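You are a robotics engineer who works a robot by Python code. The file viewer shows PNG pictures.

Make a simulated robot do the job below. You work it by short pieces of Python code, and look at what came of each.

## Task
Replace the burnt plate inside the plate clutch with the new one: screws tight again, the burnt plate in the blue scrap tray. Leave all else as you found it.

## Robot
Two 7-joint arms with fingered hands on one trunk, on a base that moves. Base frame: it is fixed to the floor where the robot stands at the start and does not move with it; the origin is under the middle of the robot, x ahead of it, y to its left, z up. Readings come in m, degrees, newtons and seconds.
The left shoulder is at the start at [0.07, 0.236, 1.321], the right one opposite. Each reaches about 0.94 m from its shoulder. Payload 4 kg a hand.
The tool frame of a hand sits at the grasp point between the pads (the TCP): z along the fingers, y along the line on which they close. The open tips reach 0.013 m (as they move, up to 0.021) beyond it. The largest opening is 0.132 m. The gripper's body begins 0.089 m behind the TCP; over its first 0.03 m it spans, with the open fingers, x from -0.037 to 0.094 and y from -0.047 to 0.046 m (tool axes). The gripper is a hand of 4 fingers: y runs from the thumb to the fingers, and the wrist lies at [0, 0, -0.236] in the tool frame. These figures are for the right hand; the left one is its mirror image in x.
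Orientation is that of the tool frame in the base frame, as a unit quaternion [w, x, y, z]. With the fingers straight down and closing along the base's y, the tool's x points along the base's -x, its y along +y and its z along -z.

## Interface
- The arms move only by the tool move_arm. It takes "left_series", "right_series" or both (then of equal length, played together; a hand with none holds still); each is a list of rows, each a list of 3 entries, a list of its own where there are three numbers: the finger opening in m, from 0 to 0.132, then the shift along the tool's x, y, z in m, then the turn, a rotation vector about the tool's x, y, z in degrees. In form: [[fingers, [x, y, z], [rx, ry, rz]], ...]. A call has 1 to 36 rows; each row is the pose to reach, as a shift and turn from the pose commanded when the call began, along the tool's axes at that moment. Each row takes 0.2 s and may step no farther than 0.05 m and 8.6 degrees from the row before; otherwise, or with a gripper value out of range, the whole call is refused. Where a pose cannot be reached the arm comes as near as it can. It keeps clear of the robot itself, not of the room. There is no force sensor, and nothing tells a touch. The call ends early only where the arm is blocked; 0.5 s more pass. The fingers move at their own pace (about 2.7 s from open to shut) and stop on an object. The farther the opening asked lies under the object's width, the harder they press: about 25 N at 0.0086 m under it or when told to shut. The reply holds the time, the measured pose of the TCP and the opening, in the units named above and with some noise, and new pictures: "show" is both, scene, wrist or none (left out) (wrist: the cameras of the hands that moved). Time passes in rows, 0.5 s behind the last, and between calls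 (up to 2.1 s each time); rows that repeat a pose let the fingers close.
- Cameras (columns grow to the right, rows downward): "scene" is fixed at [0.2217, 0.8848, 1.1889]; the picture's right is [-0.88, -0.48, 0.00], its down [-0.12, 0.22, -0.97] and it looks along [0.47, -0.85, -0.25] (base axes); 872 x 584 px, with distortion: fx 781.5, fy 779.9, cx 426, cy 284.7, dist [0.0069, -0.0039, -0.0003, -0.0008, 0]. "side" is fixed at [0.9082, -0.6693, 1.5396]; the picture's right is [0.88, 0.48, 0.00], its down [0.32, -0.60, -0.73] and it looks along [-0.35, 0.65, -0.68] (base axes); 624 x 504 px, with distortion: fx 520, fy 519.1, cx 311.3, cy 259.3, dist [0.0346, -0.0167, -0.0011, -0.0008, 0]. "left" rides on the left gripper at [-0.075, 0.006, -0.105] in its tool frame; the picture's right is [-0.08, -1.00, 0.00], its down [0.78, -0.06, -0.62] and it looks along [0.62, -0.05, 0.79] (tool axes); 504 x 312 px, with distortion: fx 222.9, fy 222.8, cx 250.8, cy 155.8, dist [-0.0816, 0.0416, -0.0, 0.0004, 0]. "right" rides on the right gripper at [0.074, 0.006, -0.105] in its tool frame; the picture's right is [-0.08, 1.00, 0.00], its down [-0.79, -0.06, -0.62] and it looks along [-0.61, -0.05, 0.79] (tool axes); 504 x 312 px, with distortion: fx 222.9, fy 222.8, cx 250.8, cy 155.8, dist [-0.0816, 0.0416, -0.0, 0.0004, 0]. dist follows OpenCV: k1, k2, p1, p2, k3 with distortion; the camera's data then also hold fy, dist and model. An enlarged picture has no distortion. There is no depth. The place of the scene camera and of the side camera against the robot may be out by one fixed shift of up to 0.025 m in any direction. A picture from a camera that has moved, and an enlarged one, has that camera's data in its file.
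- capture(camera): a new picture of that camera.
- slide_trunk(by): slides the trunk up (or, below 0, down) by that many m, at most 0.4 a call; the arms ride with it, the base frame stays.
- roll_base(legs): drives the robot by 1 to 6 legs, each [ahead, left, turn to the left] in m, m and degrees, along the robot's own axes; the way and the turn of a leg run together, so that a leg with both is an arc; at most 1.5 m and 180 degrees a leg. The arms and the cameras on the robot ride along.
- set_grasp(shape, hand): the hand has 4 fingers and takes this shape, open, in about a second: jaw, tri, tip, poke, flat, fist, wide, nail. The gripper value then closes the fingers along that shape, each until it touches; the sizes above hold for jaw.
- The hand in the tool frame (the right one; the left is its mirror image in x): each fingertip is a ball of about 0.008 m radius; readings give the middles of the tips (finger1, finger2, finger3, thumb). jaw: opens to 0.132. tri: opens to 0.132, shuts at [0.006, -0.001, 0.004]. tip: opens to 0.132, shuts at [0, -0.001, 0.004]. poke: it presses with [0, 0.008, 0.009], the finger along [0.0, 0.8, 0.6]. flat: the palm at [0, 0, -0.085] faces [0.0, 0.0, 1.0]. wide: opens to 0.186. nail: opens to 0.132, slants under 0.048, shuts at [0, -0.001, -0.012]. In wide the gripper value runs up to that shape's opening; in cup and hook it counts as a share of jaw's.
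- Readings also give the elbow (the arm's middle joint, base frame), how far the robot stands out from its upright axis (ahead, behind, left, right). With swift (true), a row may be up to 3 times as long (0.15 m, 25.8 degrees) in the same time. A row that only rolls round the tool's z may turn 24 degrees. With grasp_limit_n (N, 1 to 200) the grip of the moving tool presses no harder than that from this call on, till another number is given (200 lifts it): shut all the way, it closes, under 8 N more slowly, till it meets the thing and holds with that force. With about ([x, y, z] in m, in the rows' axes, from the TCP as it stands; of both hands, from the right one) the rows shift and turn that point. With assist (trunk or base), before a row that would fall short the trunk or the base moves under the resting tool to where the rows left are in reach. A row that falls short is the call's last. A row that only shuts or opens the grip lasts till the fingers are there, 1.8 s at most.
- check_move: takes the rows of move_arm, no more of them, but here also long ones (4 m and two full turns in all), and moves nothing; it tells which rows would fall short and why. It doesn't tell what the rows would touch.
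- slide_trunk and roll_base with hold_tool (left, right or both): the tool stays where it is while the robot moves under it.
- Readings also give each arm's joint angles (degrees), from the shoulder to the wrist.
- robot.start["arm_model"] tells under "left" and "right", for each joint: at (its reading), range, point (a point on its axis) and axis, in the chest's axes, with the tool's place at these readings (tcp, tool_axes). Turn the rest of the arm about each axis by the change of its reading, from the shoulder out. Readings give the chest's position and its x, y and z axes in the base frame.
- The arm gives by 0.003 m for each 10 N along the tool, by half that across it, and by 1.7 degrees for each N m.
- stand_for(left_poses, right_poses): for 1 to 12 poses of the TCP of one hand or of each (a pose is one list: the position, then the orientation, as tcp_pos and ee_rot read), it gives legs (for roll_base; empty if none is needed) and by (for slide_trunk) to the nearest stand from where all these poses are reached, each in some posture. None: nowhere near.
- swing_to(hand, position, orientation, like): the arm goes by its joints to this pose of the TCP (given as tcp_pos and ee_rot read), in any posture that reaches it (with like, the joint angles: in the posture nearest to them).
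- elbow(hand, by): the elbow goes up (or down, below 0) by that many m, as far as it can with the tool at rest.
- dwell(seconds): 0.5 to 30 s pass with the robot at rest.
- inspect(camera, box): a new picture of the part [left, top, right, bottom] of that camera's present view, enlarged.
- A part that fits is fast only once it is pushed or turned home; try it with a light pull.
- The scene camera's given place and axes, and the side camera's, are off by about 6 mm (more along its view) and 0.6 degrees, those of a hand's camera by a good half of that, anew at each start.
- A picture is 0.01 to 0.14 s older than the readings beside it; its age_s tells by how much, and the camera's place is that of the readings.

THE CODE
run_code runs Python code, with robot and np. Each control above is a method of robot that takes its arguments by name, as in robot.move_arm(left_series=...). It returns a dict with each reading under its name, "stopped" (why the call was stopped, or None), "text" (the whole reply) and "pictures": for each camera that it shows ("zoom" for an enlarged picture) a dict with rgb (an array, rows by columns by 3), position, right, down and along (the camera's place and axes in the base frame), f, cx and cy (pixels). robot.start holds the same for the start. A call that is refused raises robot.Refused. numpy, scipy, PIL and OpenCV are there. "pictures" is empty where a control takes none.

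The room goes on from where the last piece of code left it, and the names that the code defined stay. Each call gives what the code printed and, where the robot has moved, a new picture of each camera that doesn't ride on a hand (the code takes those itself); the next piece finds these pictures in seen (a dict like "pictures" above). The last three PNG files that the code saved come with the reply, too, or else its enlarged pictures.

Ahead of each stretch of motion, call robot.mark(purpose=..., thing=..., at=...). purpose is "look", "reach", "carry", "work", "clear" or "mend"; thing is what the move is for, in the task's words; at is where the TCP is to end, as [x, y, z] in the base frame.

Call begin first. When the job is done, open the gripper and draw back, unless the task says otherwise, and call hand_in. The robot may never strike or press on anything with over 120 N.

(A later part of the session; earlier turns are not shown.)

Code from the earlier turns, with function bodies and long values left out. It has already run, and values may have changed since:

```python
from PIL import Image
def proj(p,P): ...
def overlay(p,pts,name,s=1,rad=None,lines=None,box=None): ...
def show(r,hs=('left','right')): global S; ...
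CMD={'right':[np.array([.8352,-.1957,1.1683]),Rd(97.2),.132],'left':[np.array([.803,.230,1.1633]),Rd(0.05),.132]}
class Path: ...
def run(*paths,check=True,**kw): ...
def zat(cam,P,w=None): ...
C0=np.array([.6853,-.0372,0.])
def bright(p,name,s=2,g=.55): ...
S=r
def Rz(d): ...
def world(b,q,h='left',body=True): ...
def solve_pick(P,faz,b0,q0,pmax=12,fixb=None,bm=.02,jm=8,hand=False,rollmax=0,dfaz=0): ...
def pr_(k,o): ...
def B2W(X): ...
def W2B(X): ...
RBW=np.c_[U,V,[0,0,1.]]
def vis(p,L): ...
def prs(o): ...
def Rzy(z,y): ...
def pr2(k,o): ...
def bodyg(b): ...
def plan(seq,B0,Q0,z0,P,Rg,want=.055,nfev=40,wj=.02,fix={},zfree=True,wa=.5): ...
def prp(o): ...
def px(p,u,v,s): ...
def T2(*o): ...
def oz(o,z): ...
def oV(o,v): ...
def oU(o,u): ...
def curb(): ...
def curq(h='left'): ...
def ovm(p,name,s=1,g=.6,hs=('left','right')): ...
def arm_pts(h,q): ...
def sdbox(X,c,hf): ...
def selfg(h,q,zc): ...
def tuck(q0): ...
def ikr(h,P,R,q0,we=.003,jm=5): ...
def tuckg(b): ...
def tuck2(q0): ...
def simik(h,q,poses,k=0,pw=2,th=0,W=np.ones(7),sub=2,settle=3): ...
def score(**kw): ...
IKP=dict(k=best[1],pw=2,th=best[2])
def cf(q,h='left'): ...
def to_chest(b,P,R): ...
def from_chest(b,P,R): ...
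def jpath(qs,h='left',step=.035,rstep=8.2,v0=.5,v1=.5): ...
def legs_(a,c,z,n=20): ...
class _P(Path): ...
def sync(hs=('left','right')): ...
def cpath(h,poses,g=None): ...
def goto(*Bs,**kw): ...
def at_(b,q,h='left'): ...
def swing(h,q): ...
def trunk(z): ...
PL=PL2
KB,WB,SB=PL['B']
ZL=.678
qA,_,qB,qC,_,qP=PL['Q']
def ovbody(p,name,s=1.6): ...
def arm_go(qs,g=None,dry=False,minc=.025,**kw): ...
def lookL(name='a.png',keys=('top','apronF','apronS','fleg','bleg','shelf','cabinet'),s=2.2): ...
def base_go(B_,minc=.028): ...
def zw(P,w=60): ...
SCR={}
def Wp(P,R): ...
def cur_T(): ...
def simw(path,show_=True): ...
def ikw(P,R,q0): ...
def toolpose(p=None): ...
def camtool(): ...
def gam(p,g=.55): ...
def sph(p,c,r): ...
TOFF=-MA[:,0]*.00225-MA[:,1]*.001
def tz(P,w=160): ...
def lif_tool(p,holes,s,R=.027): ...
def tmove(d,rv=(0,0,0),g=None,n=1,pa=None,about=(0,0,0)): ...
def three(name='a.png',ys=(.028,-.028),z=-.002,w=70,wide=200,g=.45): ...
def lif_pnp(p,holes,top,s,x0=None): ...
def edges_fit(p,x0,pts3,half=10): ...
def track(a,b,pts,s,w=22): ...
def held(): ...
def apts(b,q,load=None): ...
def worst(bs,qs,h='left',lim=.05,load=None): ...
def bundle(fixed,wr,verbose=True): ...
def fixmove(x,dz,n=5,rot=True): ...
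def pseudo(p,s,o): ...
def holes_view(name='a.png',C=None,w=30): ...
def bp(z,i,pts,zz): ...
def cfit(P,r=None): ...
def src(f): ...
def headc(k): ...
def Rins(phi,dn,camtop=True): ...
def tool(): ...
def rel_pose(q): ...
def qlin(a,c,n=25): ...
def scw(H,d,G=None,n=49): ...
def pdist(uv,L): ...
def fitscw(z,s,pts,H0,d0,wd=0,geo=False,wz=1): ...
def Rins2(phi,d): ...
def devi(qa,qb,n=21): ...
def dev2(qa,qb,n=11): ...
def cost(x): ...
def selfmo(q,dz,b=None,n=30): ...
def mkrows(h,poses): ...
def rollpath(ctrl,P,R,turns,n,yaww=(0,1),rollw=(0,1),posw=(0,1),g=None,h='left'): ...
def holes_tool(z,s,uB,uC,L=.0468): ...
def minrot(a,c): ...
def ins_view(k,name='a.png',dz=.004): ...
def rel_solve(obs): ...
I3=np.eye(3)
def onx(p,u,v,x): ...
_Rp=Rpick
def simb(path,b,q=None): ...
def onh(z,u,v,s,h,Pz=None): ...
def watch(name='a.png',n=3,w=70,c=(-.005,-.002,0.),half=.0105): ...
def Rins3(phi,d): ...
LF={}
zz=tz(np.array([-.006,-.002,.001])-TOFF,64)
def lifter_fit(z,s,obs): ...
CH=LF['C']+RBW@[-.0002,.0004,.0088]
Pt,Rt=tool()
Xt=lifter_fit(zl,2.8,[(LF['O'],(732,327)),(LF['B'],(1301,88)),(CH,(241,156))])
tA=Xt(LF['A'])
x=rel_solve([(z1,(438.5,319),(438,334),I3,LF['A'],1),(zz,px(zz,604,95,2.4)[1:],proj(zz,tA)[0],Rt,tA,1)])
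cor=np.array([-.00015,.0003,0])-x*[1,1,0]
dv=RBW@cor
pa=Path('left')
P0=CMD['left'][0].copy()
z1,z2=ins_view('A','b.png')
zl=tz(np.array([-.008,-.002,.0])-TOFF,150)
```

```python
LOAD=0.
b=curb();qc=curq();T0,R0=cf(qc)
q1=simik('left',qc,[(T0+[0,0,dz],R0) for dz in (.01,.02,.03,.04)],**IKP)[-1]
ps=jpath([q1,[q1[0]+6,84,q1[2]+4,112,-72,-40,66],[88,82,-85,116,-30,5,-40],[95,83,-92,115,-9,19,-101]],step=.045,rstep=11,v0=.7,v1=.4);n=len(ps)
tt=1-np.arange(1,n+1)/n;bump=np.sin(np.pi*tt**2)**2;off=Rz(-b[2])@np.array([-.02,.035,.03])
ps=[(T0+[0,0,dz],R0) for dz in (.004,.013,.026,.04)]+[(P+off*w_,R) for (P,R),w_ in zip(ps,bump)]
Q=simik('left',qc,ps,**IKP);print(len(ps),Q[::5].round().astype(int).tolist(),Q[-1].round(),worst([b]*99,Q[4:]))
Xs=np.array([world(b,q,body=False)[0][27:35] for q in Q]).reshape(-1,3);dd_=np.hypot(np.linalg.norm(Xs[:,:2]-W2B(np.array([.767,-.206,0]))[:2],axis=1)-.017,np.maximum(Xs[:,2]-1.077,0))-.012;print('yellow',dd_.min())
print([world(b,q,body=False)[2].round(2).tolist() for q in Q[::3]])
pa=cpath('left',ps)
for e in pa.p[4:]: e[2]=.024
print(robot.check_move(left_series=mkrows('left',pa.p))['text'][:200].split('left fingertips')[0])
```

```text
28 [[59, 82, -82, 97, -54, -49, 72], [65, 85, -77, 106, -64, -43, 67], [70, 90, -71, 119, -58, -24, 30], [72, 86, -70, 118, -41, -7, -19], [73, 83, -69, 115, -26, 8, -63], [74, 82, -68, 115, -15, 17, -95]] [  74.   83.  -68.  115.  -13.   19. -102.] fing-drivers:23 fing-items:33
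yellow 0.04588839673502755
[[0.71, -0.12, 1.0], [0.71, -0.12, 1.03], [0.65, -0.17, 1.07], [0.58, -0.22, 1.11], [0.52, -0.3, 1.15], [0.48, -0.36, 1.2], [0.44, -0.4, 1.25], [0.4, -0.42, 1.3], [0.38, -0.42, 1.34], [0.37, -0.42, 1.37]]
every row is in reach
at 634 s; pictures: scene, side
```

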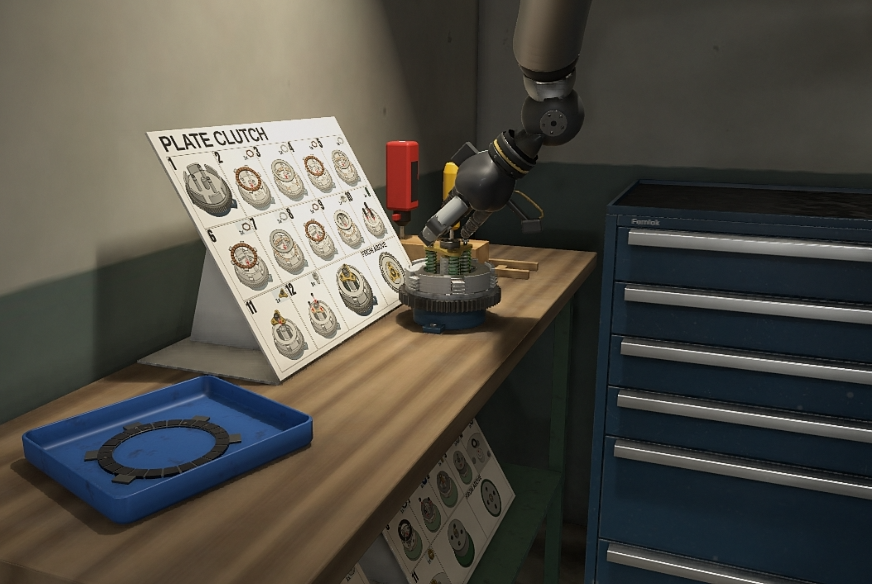

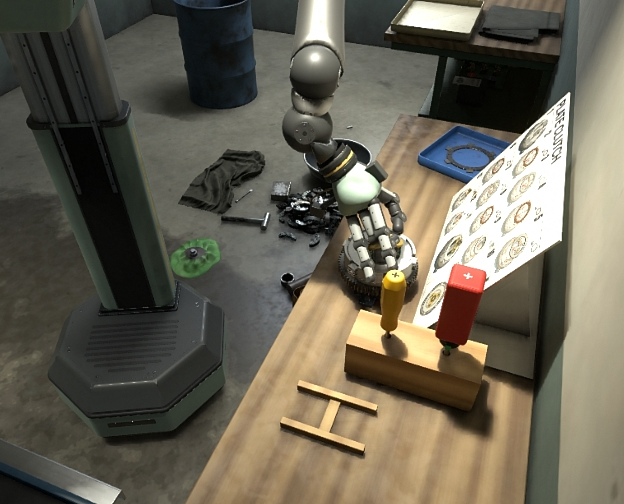

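```python
ps=jpath([q1,[q1[0]+6,82,q1[2]+4,110,-70,-40,66],[88,80,-85,114,-30,5,-40],[95,83,-92,115,-9,19,-101]],step=.045,rstep=11,v0=.7,v1=.4);n=len(ps)
tt=1-np.arange(1,n+1)/n;bump=np.sin(np.pi*tt**2)**2;off=Rz(-b[2])@np.array([-.025,.02,.025])
ps=[(T0+[0,0,dz],R0) for dz in (.004,.013,.026,.04)]+[(P+off*w_,R) for (P,R),w_ in zip(ps,bump)]
Q=simik('left',qc,ps,**IKP);print(len(ps),Q[:,1].max(),Q[-1].round(),worst([b]*99,Q[4:]))
Xs=np.array([world(b,q,body=False)[0][27:35] for q in Q]).reshape(-1,3);dd_=np.hypot(np.linalg.norm(Xs[:,:2]-W2B(np.array([.767,-.206,0]))[:2],axis=1)-.017,np.maximum(Xs[:,2]-1.077,0))-.012;print('yellow',dd_.min());assert dd_.min()>.035
pa=cpath('left',ps)
for e in pa.p[4:]: e[2]=.024
robot.mark(purpose='clear',thing='second screw in the lifter plate',at=pa.p[-1][0].tolist())
run(pa,swift=True)
REF={'scene':zat('scene',np.r_[C0[:2],.981]),'side':zat('side',np.r_[C0[:2],.981])}
bright(REF['scene'],'a.png',1.4,.6);bright(REF['side'],'b.png',1.8,.7)
bl=np.r_[curb()[:3],ZL]
for dz in (0,.02):
    q1=selfmo(curq(),dz)[-1] if dz else curq()
    ps=jpath([q1,PL['Q'][1],qB]);Q=simik('left',q1,ps,**IKP);Q2=simik('left',Q[-1],jpath([Q[-1],qC]),**IKP)
    print(dz,q1.round(),Q[-1].round(),Q2[-1].round(),worst([bl]*99,Q),'|',worst(legs_(bl,WB,ZL,25),[Q[-1]]*99),'|',worst(legs_(np.r_[WB,ZL],(.392,-.328,-95),ZL,25),[Q2[-1]]*99))
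```

```text
28 85.39213560400769 [  74.   83.  -69.  115.  -13.   19. -102.] fing-drivers:20 fing-items:32
yellow 0.042448837341599724
t 640.6 stopped None
left [ 0.4222 -0.3756  1.3633] yaw -73.9 z [-0.295  -0.9478 -0.1207] gap 0.023 [71, 82, -66, 115, -14, 19, -103]
 rows 28 reading-cmd mm [-0.6 -0.6 -0.3]
0 [  71.   82.  -66.  115.  -14.   19. -103.] [  86.   55.  -69.   56.  -21.   13. -116.] [  86.   46. -101.   42.  -71.   24. -121.] fing-poster:39 | el-poster:34 fa-poster:36 fing-poster:39 cam-poster:41 w5-apronS:46 cam-backwall:48 thumb-apronS:48 palm-fleg:49 | ua-poster:28 cam-backwall:39 fa-fleg:41 el-poster:42 ua-bleg:45 wr-backwall:49
0.02 [ 111.   82. -110.  115.   -6.   19. -100.] [ 105.   55. -108.   58.   -1.   16.  -94.] [  97.   47. -128.   52.  -53.   37. -104.] fing-poster:39 | fing-poster:39 cam-poster:41 cam-backwall:48 thumb-apronS:48 palm-fleg:49 | cam-backwall:39 ua-poster:42 fa-fleg:43 ua-bleg:43 el-bleg:46 wr-backwall:49
at 641 s; pictures: scene, side, a.png, b.png
```

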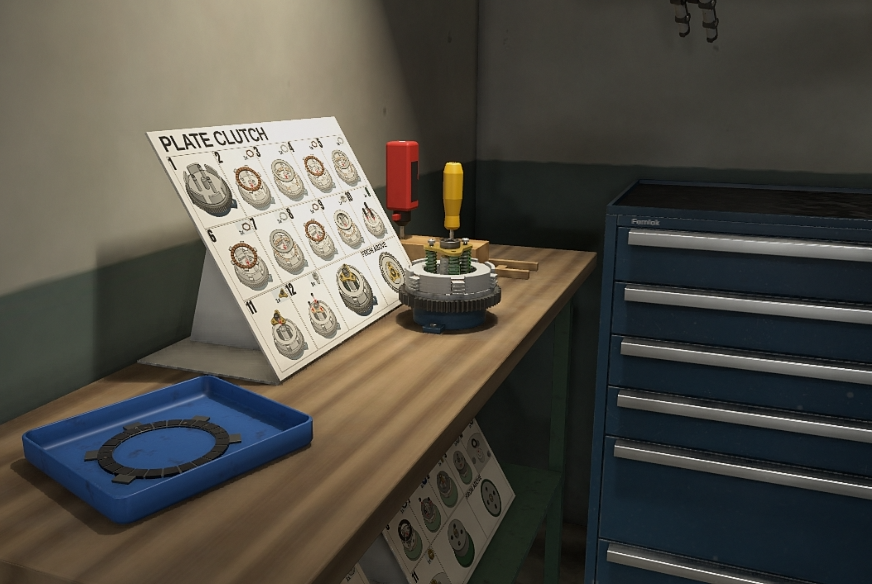

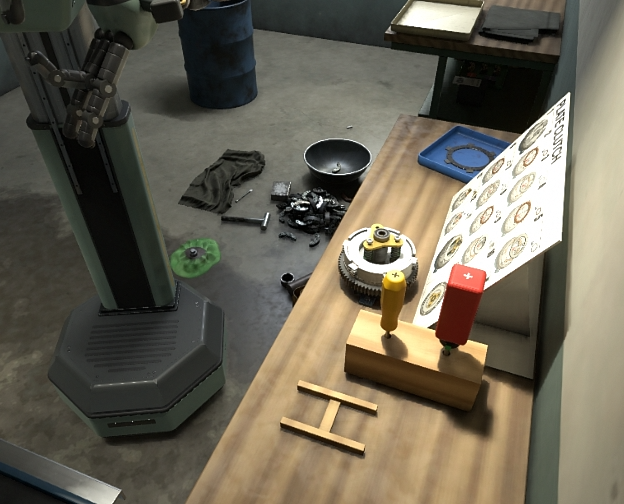

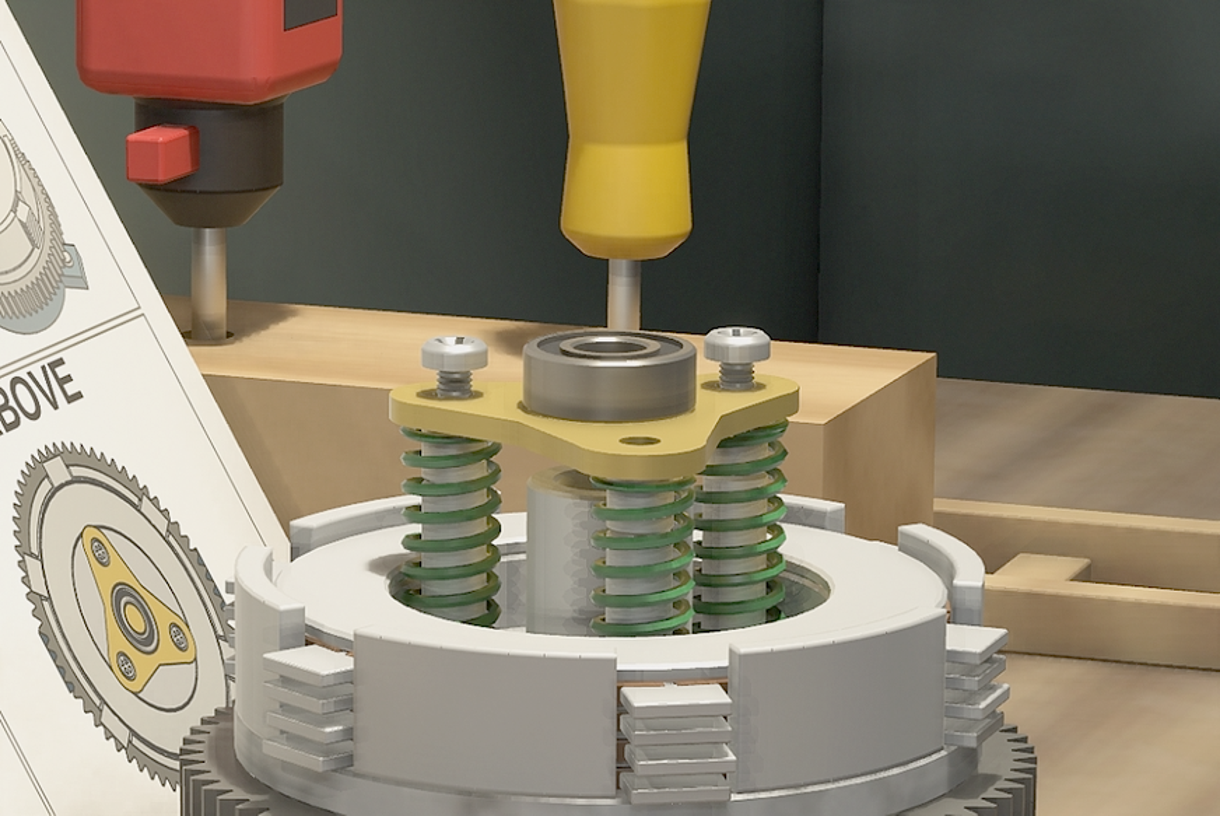

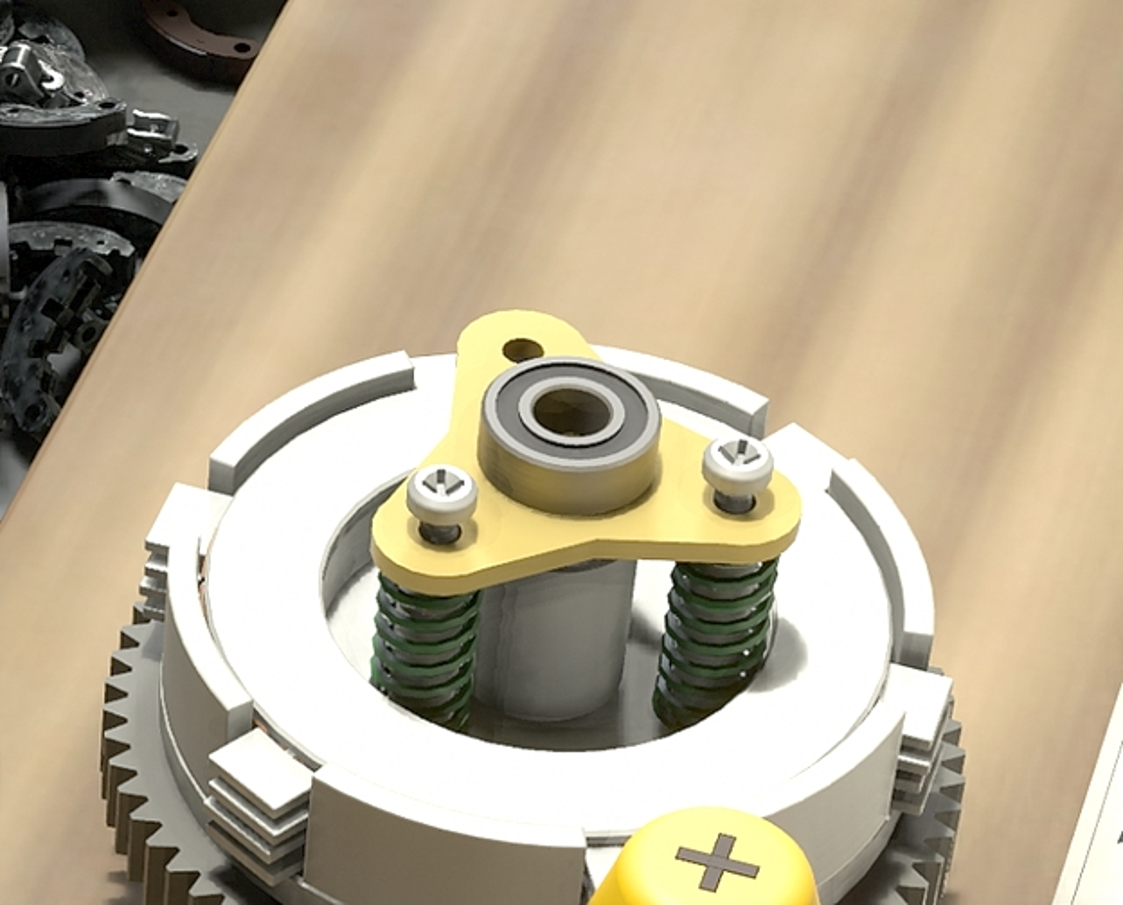

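```python
Hc,d=headc('s3');G3=np.r_[Hc[:2],0.001]
robot.mark(purpose='mend',thing='third screw lying on the floor',at=B2W(G3)[0].tolist())
r=robot.elbow(hand='left',by=.025);show(r,['left']);sync(['left'])
t_=worst([np.r_[curb()[:3],z_] for z_ in np.linspace(ZL,1.38,30)],[curq()]*99);print('trunk',t_,'| R',worst([np.r_[curb()[:3],z_] for z_ in np.linspace(ZL,1.38,30)],[curq('right')]*99,'right',load=0))
assert not t_ or int(t_.split()[0].split(':')[1])>30
trunk(ZL)
Q=arm_go([PL['Q'][1],qB],dry=True)
bs=legs_(curb(),WB,ZL,25);print('L',worst(bs,[Q[-1]]*99))
for pt in (-8,-11,-14):
    Rpick=lambda fa,p,r=0:_Rp(fa,p,-2)
    pr_('s3',solve_pick(G3,33,np.r_[SB[:3],.63],[63,31,-116,38,-40,4,-123],pmax=(pt,pt)))
    pr_('   fix',solve_pick(G3,33,np.r_[SB[:3],.63],[63,31,-116,38,-40,4,-123],pmax=(pt,pt),fixb=(.391,-.327,-95)))
Rpick=_Rp
```

```text
t 642.0 stopped None
left [ 0.4224 -0.3757  1.3631] yaw -73.5 z [-0.2926 -0.9487 -0.12  ] gap 0.023 [99, 83, -97, 115, -8, 19, -101]
trunk el-top:39 w5-top:43 fa-top:45 wr-top:48 cam-top:48 | R 
t 646.8 stopped None
left [ 0.4227 -0.3753  1.0108] yaw -73.2 z [-0.2955 -0.9478 -0.1199] gap 0.023 [104, 83, -102, 115, -7, 19, -100]
t 651.8 stopped None
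left [ 0.4227 -0.3742  0.6581] yaw -73.6 z [-0.2952 -0.9478 -0.1203] gap 0.023 [103, 83, -101, 115, -8, 19, -100]
chest [-0.1104, 0.0024, 0.6786]
rows 13 pred [ 101.   56. -100.   58.   -5.   16.  -99.] fing-poster:39
L fing-poster:39 cam-poster:41 cam-backwall:48 thumb-apronS:48 palm-fleg:49
s3 fa 33 [  0.398  -0.332 -93.939   0.61 ] [  70   27 -127   38  -43   13 -117] p -8 ro -0 m 27 e 0.0 col-top:20 base-handles:20 ua-fleg:27 ua-poster:27
   fix fa 33 [  0.391  -0.327 -95.001   0.596] [  72   30 -127   41  -43   13 -117] p -8 ro -0 m 26 e 0.0 base-handles:23 col-top:23 ua-poster:26 ua-fleg:26
s3 fa 33 [  0.397  -0.331 -94.425   0.624] [  67   29 -122   39  -42    7 -119] p -11 ro -0 m 30 e 0.0 col-top:20 base-handles:20 ua-poster:29 ua-fleg:29
   fix fa 33 [  0.391  -0.327 -95.001   0.609] [  70   31 -126   43  -41    8 -116] p -11 ro 0 m 28 e 0.0 base-handles:23 col-top:23 ua-poster:28 ua-fleg:28
s3 fa 33 [  0.386  -0.326 -97.972   0.641] [  56   36  -94   38  -45  -10 -137] p -14 ro -0 m 32 e 0.0 col-top:20 base-handles:20 ua-fleg:32 ua-poster:32
   fix fa 33 [  0.391  -0.327 -95.001   0.624] [  68   31 -123   43  -39    2 -117] p -14 ro -0 m 30 e 0.0 base-handles:23 col-top:23 ua-poster:30 ua-fleg:30
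at 652 s; pictures: scene, side
```

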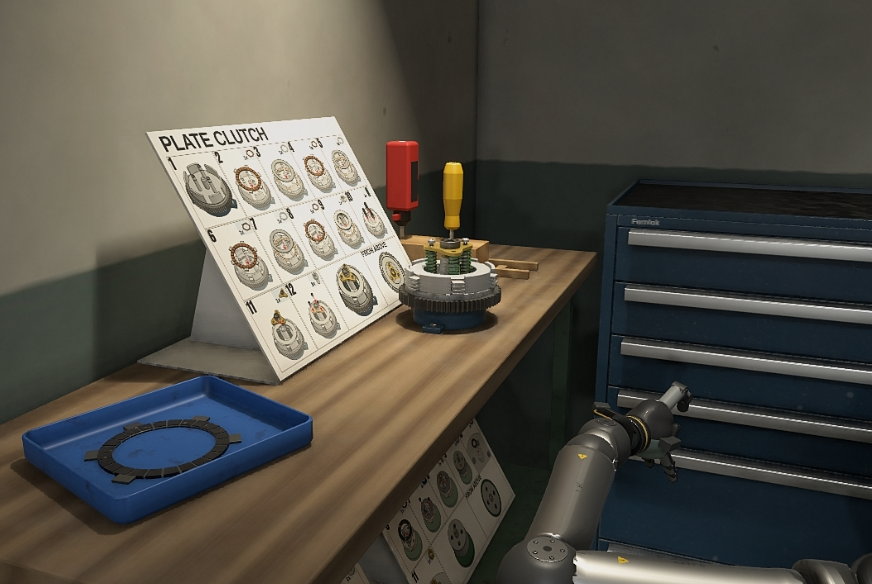

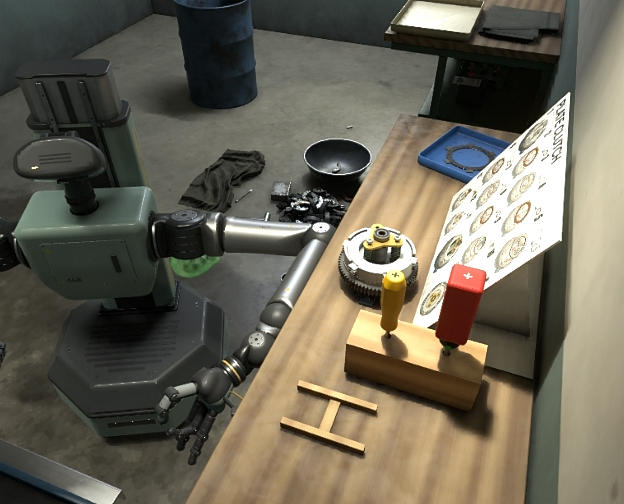

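```python
arm_go([PL['Q'][1],qB])
base_go(WB)
arm_go([qC])
base_go((0.390,-0.326,-95.0))
Hc,d=headc('s3');z=zw(Hc,40);overlay(gam(z,.5),[],'a.png',2,lines=scw(B2W(SCR['s3']['H'])[0],RBW@d))
b=curb();R3=Rpick(33,-10,-2)
for via in ([(0.80,-1.0,0.2)],):
    Pw,Rw=Wp(G3+[0,0,.11],R3);pa=Path('left').curve([B2W(np.array(v))[0] for v in via],Pw,Rw,step=.04);Q=simb(pa,b)
    for zc in (.605,.615):
        b2=np.r_[b[:3],zc];print('   lowered',worst([b2],[Q[-1]],lim=.04,load=0),'body %.3f'%bodyg(b2).min(),'R',worst([b2],[curq('right')],'right',load=0))
        T,R=cf(Q[-1]);dz=.11-(b[3]-zc);Q2=simik('left',Q[-1],[(T-[0,0,dz*t],R) for t in (.25,.5,.75,1)],**IKP);print('   pick',Q2[-1].round(),worst([b2]*9,Q2,lim=.04,load=0))
```

```text
rows 13 pred [ 101.   56. -100.   58.   -5.   16.  -99.] fing-poster:39
t 654.8 stopped None
left [ 0.7609 -0.4626  0.7017] yaw -54.1 z [ 0.2944 -0.9523 -0.0801] gap 0.023 [100, 56, -99, 58, -6, 16, -99]
 rows 13 reading-cmd mm [ 0.8  0.1 -0.8]
 now fing-poster:37
L fing-poster:37 cam-poster:40 cam-backwall:46 thumb-apronS:48 fa-poster:49 | R  | body 0.040
t 657.4 stopped None
left [ 0.9325 -0.934   0.7033] yaw -67.6 z [ 0.0716 -0.9943 -0.0784] gap 0.023 [100, 56, -99, 58, -6, 16, -99]
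right [-0.1928 -0.4999  0.2068] yaw -67.9 z [ 0.0134  0.0271 -0.9995] gap 0.0208 [86, 136, -132, 137, -55, -28, -10]
base [  0.1539  -0.3042 -76.35     0.6794] err [-0.7  0.5 -0.1]
 now cam-backwall:49 body 0.041
rows 18 pred [  97.   47. -127.   52.  -54.   36. -105.] fa-fleg:42
t 661.5 stopped None
left [ 0.8615 -0.7223  0.3031] yaw -7.6 z [-0.19   -0.2273 -0.9551] gap 0.023 [97, 47, -126, 52, -54, 36, -105]
 rows 18 reading-cmd mm [ 0.7 -1.7 -0.9]
 now fa-fleg:42
L cam-backwall:41 ua-poster:41 fa-fleg:42 ua-bleg:45 el-bleg:46 | R  | body 0.023
t 663.5 stopped None
left [ 0.9193 -0.9076  0.3042] yaw -26.3 z [-0.2531 -0.1519 -0.9554] gap 0.023 [97, 47, -126, 52, -54, 36, -105]
right [-0.008  -0.3572  0.2081] yaw -86.5 z [ 0.0206  0.0219 -0.9995] gap 0.0208 [86, 136, -132, 137, -55, -28, -10]
base [  0.3865  -0.327  -95.35     0.6771] err [-3.5 -1.  -0.4]
 now cam-backwall:48 body 0.023
rows 7 pred [  77.   36. -127.   53.  -44.    6. -115.] ua-fleg:34
   lowered ua-poster:29 ua-fleg:34 body 0.023 R 
   pick [  71.   32. -125.   43.  -42.    8. -117.] ua-fleg:25 ua-poster:29
   lowered ua-poster:33 ua-fleg:34 body 0.023 R 
   pick [  69.   31. -125.   40.  -41.   10. -117.] ua-fleg:20 ua-poster:33
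at 663 s; pictures: scene, side, a.png
```

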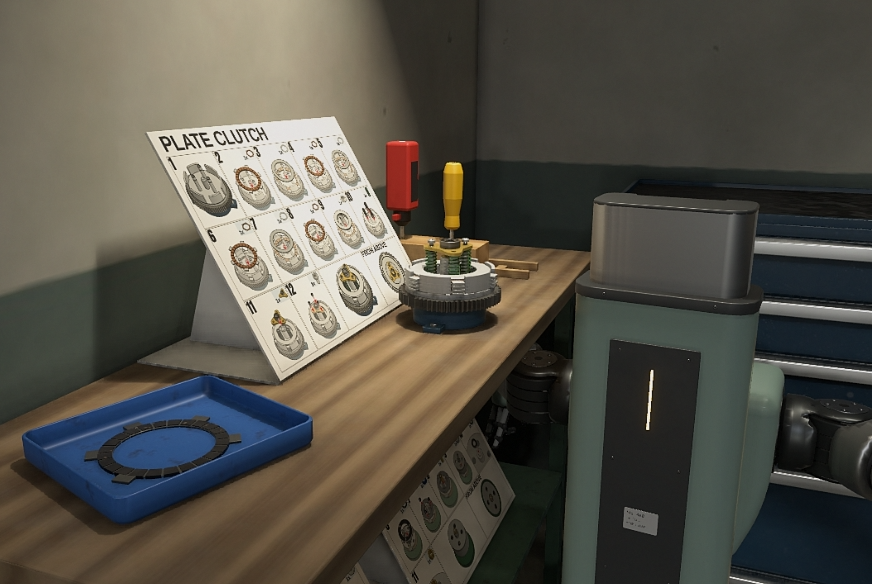

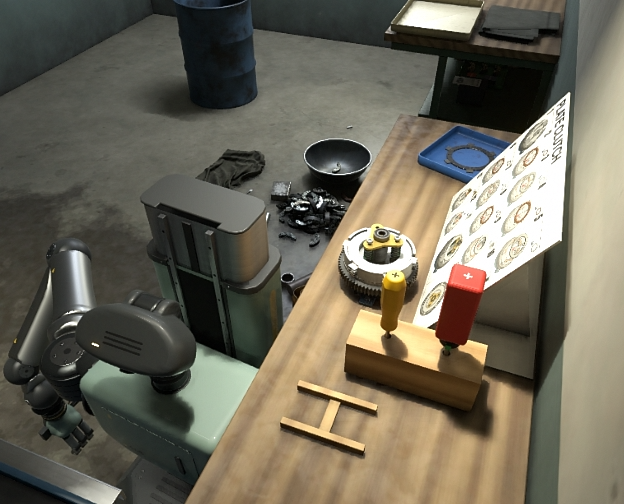

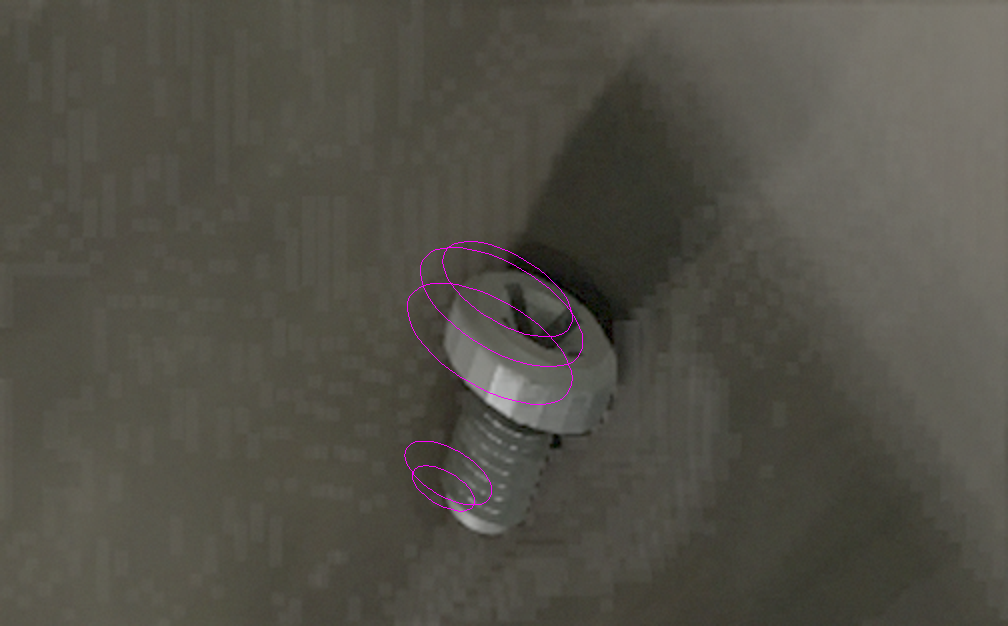

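```python
robot.mark(purpose='reach',thing='third screw on the floor',at=B2W(G3)[0].tolist())
Pw,Rw=Wp(G3+[-.002,.001,.108],R3);pa=Path('left').curve([B2W(np.array((0.80,-1.0,0.2)))[0]],Pw,Rw,step=.04)
run(pa);t_=worst([np.r_[curb()[:3],.603]],[curq()],lim=.05,load=0);print('lowered',t_);assert int(t_.split()[0].split(':')[1])>20
trunk(.603);print(worst([curb()],[curq()],lim=.04),W2B(np.array(S['left_tcp_pos'])))
Pt,Rt=tool();up=Rt.T@[0,0,1];Hc_t=Rt.T@(B2W(headc('s3')[0]+[-.002,.002,0])[0]-Pt);d_t=Rt.T@RBW@headc('s3')[1]
z=tz(Hc_t+d_t*.004-TOFF,56);overlay(gam(z,.5),[],'b.png',2.6,lines=scw(Hc_t-d_t*.00185,d_t));print(Hc_t,d_t)
```

```text
t 665.4 stopped None
left [ 0.8991 -0.8719  0.1082] yaw -49.5 z [ 0.138  -0.1099 -0.9843] gap 0.023 [77, 36, -127, 53, -44, 6, -114]
 rows 7 reading-cmd mm [ 0.7  1.9 -0.8]
lowered ua-poster:28 ua-fleg:34
t 666.9 stopped None
left [ 0.8991 -0.8731  0.0364] yaw -49.5 z [ 0.138  -0.1099 -0.9843] gap 0.023 [78, 36, -127, 53, -44, 6, -114]
chest [0.4269, -0.2755, 0.6026]
ua-poster:28 ua-fleg:34 [ 0.7834 -0.9782  0.0364]
[ 0.0061 -0.0015  0.0301] [ 0.9975 -0.0076  0.0706]
at 667 s; pictures: scene, side, b.png
```

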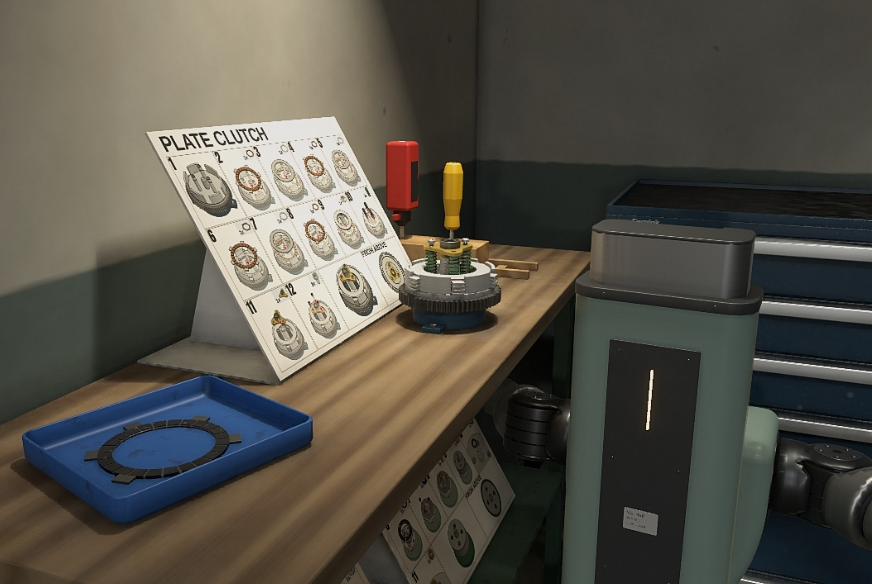

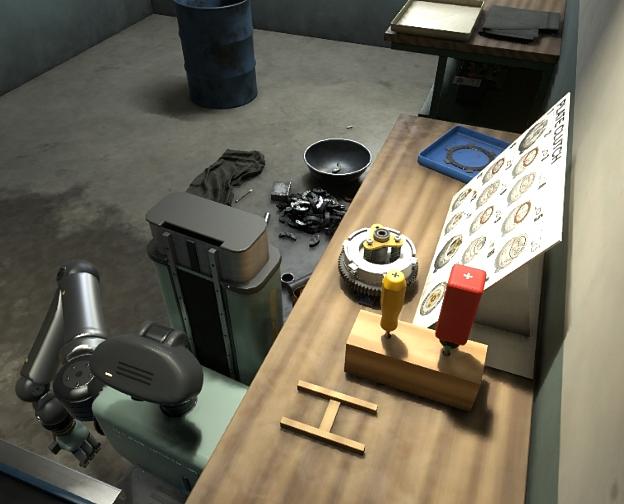

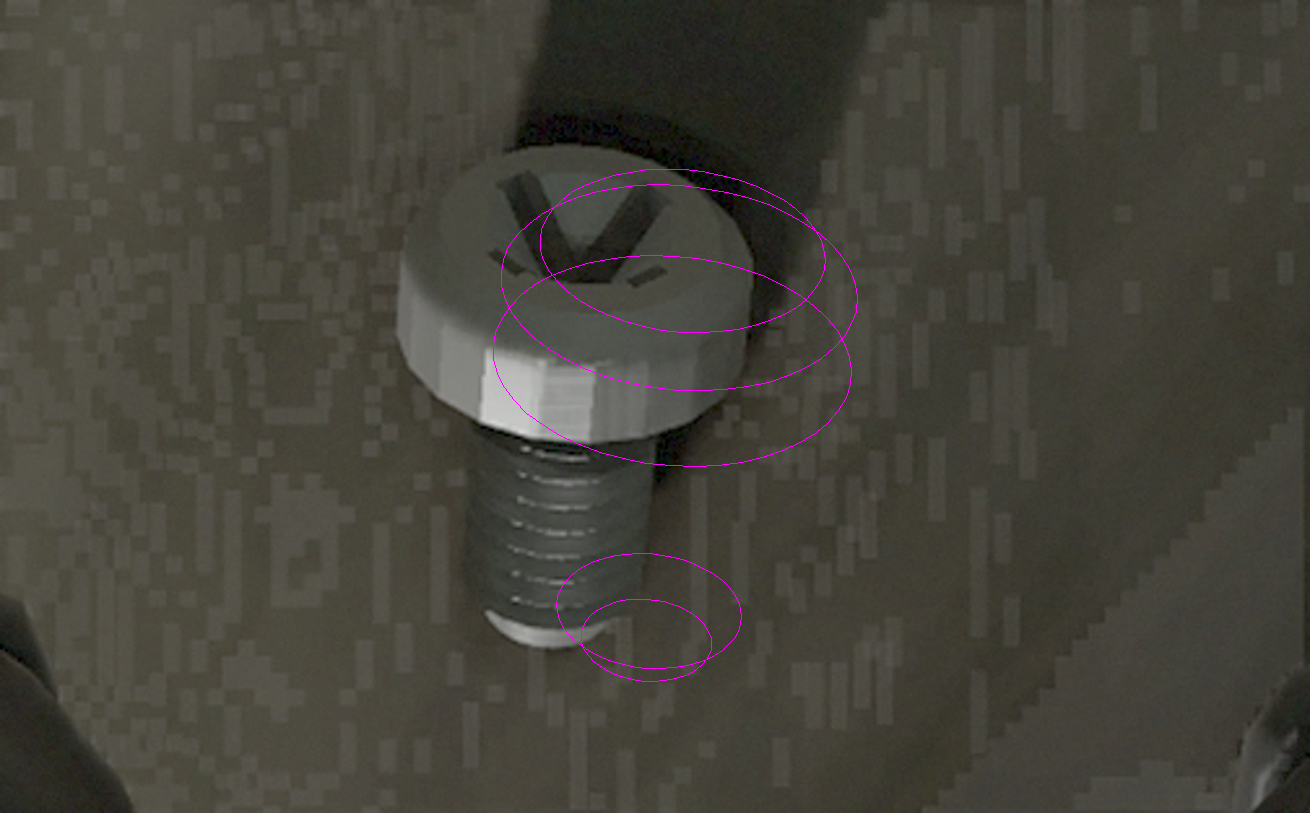

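```python
Ht=onh(z,580,226,2.6,.0062,Pt[2]+.002);Tt=onh(z,552,606,2.6,.0026,Pt[2]+.002);d_t=(Tt-Ht)/np.linalg.norm(Tt-Ht);print(Ht*1000,np.linalg.norm(Tt-Ht),d_t)
Pc,Rc,_=CMD['left'];HW=Pc+Rc@(Ht+d_t*.0025);goal=HW-Rc@np.array([.001,-.0008,-.0045]);print(goal,Pc-Pt)
Q=simb(Path('left').to(goal,step=.01),curb())
run(Path('left').curve([goal+[0,0,.02]],goal+[0,0,.005],n=5,v0=.7,v1=.4));print(worst([curb()],[curq()],lim=.04))
Pc,Rc,_=CMD['left'];Hc_t=Rc.T@(HW-Pc);print(Hc_t)
z=tz(Hc_t+[.003,0,0]-TOFF,90);overlay(gam(z,.45),[],'a.png',2.8,lines=scw(Hc_t-d_t*.0025,d_t))
```

```text
[ 4.8416  1.5774 31.9159] 0.014701045756109985 [ 0.9973 -0.0105  0.0731]
[ 0.9019 -0.8708 -0.0006] [0. 0. 0.]
rows 4 pred [  71.   33. -125.   44.  -42.    8. -117.] ua-fleg:27 ua-poster:28
t 668.2 stopped None
left [ 0.9019 -0.8712  0.0026] yaw -49.5 z [ 0.138  -0.1099 -0.9843] gap 0.023 [71, 33, -123, 45, -43, 7, -118]
 rows 5 reading-cmd mm [-0.  -0.4 -1.8]
ua-poster:27 ua-fleg:29
[ 0.0019 -0.001   0.0004]
at 668 s; pictures: scene, side, a.png
```

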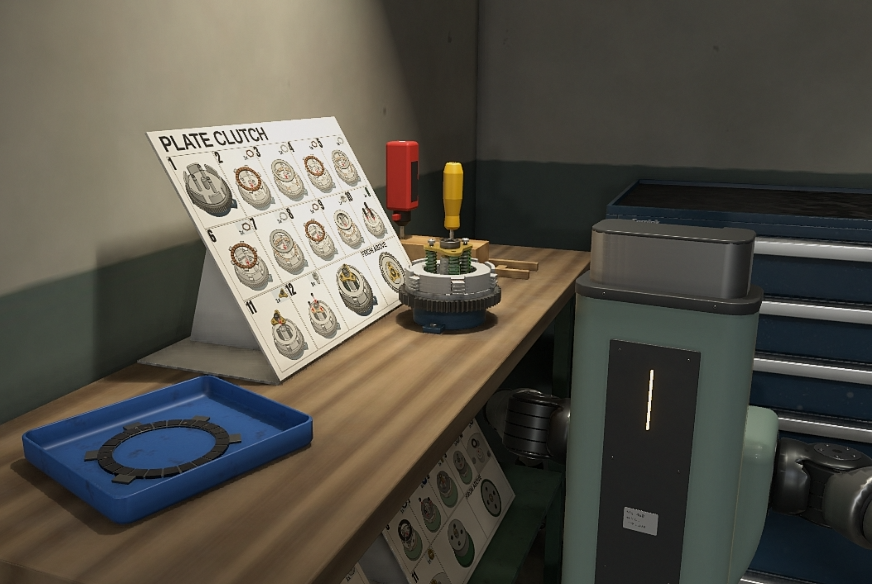

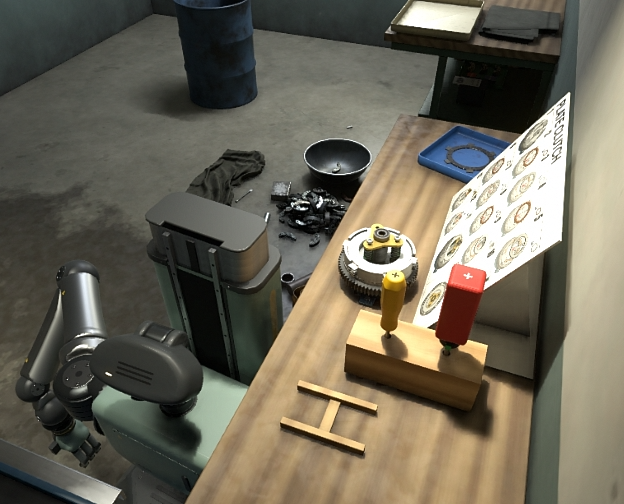

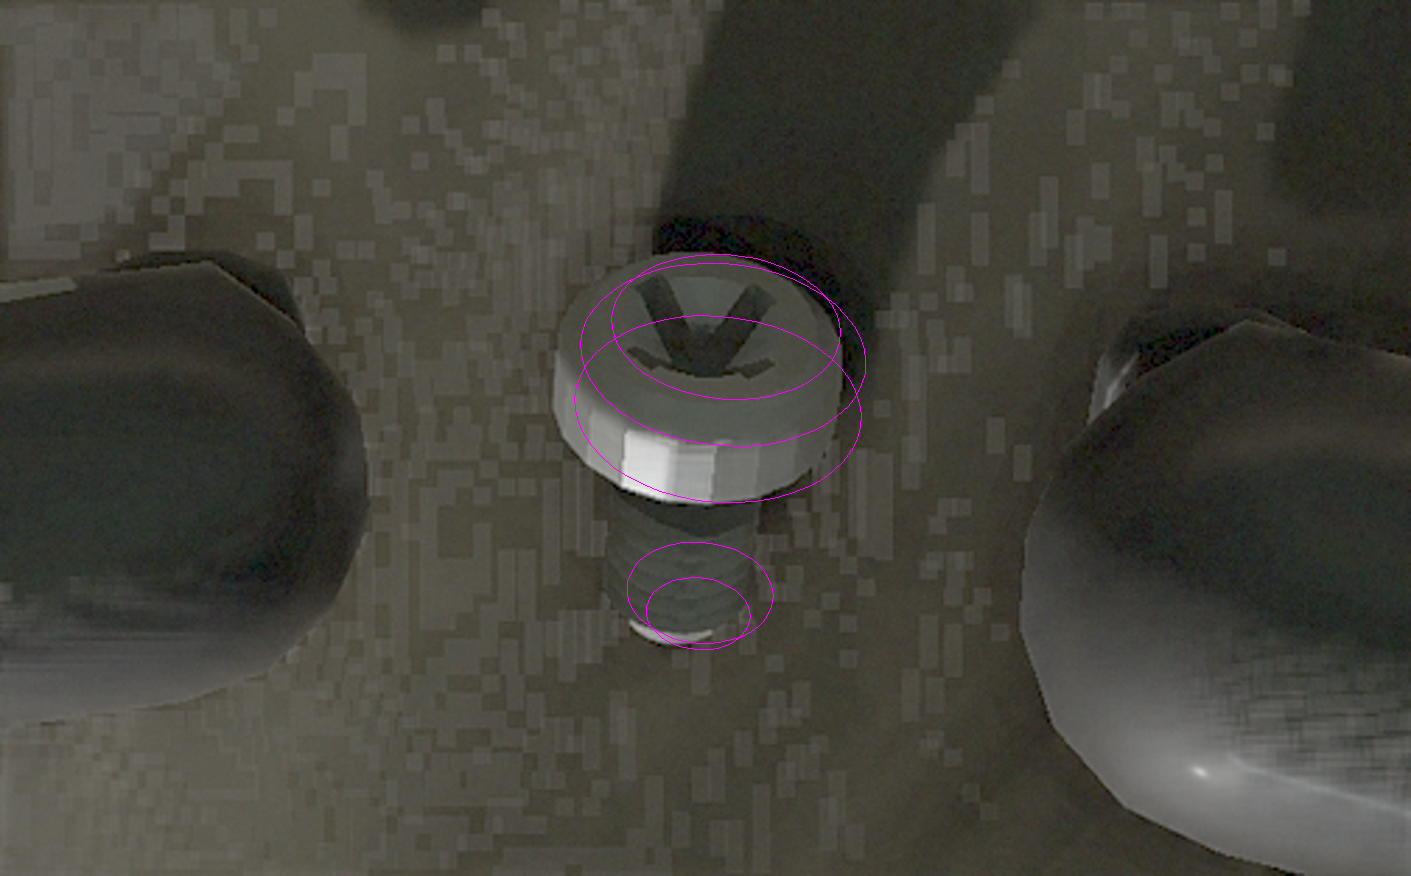

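```python
print(CMD['left'][0],CMD['left'][2],goal,curb(),curq('left'))
print(tool())
import inspect
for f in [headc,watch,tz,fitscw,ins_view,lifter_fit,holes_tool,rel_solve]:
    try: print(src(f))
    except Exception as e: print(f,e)
```

```text
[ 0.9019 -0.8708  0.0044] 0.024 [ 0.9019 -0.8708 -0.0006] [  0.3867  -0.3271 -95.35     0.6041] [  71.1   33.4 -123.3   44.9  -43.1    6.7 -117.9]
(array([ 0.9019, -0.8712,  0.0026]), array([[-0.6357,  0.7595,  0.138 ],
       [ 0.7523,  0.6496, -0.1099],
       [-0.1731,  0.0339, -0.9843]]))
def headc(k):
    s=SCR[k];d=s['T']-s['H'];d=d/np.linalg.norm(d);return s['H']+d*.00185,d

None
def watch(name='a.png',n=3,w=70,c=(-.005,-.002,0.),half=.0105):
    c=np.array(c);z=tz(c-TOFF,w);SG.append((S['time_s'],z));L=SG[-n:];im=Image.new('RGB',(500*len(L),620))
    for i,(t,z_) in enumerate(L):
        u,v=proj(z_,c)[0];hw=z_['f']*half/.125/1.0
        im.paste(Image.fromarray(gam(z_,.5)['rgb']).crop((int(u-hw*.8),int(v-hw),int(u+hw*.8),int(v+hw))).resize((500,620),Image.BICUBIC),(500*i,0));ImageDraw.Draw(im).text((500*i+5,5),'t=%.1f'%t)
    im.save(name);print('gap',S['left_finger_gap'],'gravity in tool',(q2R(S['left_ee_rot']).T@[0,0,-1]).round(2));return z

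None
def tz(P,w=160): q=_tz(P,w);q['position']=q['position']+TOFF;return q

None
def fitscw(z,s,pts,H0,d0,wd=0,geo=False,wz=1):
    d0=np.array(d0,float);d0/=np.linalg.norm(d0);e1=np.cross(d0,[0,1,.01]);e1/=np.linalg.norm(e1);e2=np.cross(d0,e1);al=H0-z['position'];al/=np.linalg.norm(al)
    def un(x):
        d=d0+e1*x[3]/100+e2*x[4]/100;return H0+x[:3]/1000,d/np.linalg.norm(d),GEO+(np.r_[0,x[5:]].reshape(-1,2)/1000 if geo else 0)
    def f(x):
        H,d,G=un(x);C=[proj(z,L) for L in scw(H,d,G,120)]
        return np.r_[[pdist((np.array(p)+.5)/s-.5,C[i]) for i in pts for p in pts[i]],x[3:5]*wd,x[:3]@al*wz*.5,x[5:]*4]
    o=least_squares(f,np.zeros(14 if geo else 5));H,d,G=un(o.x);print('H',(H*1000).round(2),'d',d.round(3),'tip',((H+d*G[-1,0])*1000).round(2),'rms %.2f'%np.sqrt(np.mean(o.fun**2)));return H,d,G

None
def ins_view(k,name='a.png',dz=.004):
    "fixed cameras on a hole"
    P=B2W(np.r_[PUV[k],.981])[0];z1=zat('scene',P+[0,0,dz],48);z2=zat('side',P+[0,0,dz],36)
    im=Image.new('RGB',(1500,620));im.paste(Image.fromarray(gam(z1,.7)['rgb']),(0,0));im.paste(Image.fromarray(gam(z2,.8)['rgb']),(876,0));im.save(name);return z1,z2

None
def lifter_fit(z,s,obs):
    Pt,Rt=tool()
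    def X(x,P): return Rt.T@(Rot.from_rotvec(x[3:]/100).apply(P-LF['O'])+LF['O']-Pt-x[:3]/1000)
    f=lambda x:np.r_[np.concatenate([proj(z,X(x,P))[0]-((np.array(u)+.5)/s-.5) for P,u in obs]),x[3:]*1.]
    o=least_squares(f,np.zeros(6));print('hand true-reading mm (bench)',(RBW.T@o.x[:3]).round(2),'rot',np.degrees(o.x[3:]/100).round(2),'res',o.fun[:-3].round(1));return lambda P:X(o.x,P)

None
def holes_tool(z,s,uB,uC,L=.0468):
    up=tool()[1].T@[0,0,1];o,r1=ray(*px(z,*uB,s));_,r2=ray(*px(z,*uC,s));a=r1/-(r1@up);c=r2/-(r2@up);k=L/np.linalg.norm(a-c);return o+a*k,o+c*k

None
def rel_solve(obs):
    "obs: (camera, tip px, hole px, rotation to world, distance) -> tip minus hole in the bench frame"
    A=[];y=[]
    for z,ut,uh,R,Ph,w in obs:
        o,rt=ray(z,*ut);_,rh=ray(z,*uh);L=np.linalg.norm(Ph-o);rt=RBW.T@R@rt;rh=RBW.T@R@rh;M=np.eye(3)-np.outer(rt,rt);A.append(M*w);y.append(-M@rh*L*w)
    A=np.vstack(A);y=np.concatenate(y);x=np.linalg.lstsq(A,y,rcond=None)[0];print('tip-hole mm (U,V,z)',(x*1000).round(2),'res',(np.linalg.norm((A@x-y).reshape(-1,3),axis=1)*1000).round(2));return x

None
at 668 s; pictures: none, as the robot has not moved
```

```python
z=tz(np.array([0.002,0,0.002]),120)
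print(z['rgb'].shape,z['position'],z['f'])
Image.fromarray(gam(z,.6)['rgb']).save('a.png')
for k in ['finger1','finger2','finger3','thumb']:
    pass
print({k:v for k,v in S.items() if k.startswith('left')})
```

```text
(313, 504, 3) [-0.0746  0.0061 -0.1065] 926.5
{'left_tcp_pos': [0.9019, -0.8712, 0.0026], 'left_ee_rot': [0.086, 0.418, 0.904, -0.021], 'left_finger_gap': 0.023, 'left_shape': 'nail', 'left_fingertips': [[-0.0223, 0.0992, -0.0095], [0.0001, 0.0198, -0.0116], [0.0233, 0.1014, -0.0112], [-0.0003, -0.0211, -0.0127]], 'left_joint angles': [71.1, 33.4, -123.3, 44.9, -43.1, 6.7, -117.9], 'left_elbow': [0.8432, -0.6157, 0.4877], "left joints allow a turn about the tool's z of": [70.0, -360.0]}
at 668 s; pictures: a.png
```

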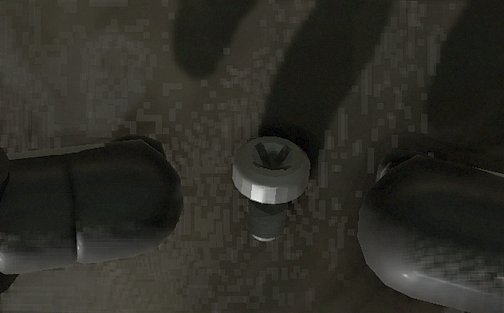

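```python
robot.mark(purpose='reach',thing='third clutch screw on the floor',at=[float(x) for x in goal])
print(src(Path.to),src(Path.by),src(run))
```

```text
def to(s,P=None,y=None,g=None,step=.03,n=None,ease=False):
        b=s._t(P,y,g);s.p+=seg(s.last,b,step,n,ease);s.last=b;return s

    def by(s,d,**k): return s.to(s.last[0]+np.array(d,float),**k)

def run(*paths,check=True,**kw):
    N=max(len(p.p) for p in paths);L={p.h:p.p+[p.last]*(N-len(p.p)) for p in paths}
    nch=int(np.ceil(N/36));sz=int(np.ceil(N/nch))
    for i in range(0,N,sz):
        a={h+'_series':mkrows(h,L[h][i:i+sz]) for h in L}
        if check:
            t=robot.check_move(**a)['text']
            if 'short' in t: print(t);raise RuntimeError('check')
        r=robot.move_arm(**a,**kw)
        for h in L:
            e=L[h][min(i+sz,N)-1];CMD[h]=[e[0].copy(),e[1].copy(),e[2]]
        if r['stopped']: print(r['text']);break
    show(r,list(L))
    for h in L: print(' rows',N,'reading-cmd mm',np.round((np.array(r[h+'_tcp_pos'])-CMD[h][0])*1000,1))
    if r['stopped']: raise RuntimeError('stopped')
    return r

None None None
at 668 s; pictures: none, as the robot has not moved
```

```python
pa=Path('left').to(goal+[0,0,.0003],n=2)
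run(pa,check=False)
print(S['left_fingertips'],S['left_finger_gap'])
z=tz(np.array([0.002,0,-0.002]),120)
Image.fromarray(gam(z,.6)['rgb']).save('a.png')
```

```text
t 668.8 stopped None
left [ 0.9017 -0.8705 -0.0002] yaw -49.3 z [ 0.138  -0.1097 -0.9843] gap 0.023 [70, 33, -123, 44, -43, 7, -118]
 rows 2 reading-cmd mm [-0.2  0.3  0.1]
[[-0.0223, 0.0992, -0.0095], [0.0001, 0.0198, -0.0116], [0.0233, 0.1014, -0.0112], [-0.0003, -0.0211, -0.0127]] 0.023
at 669 s; pictures: scene, side, a.png
```

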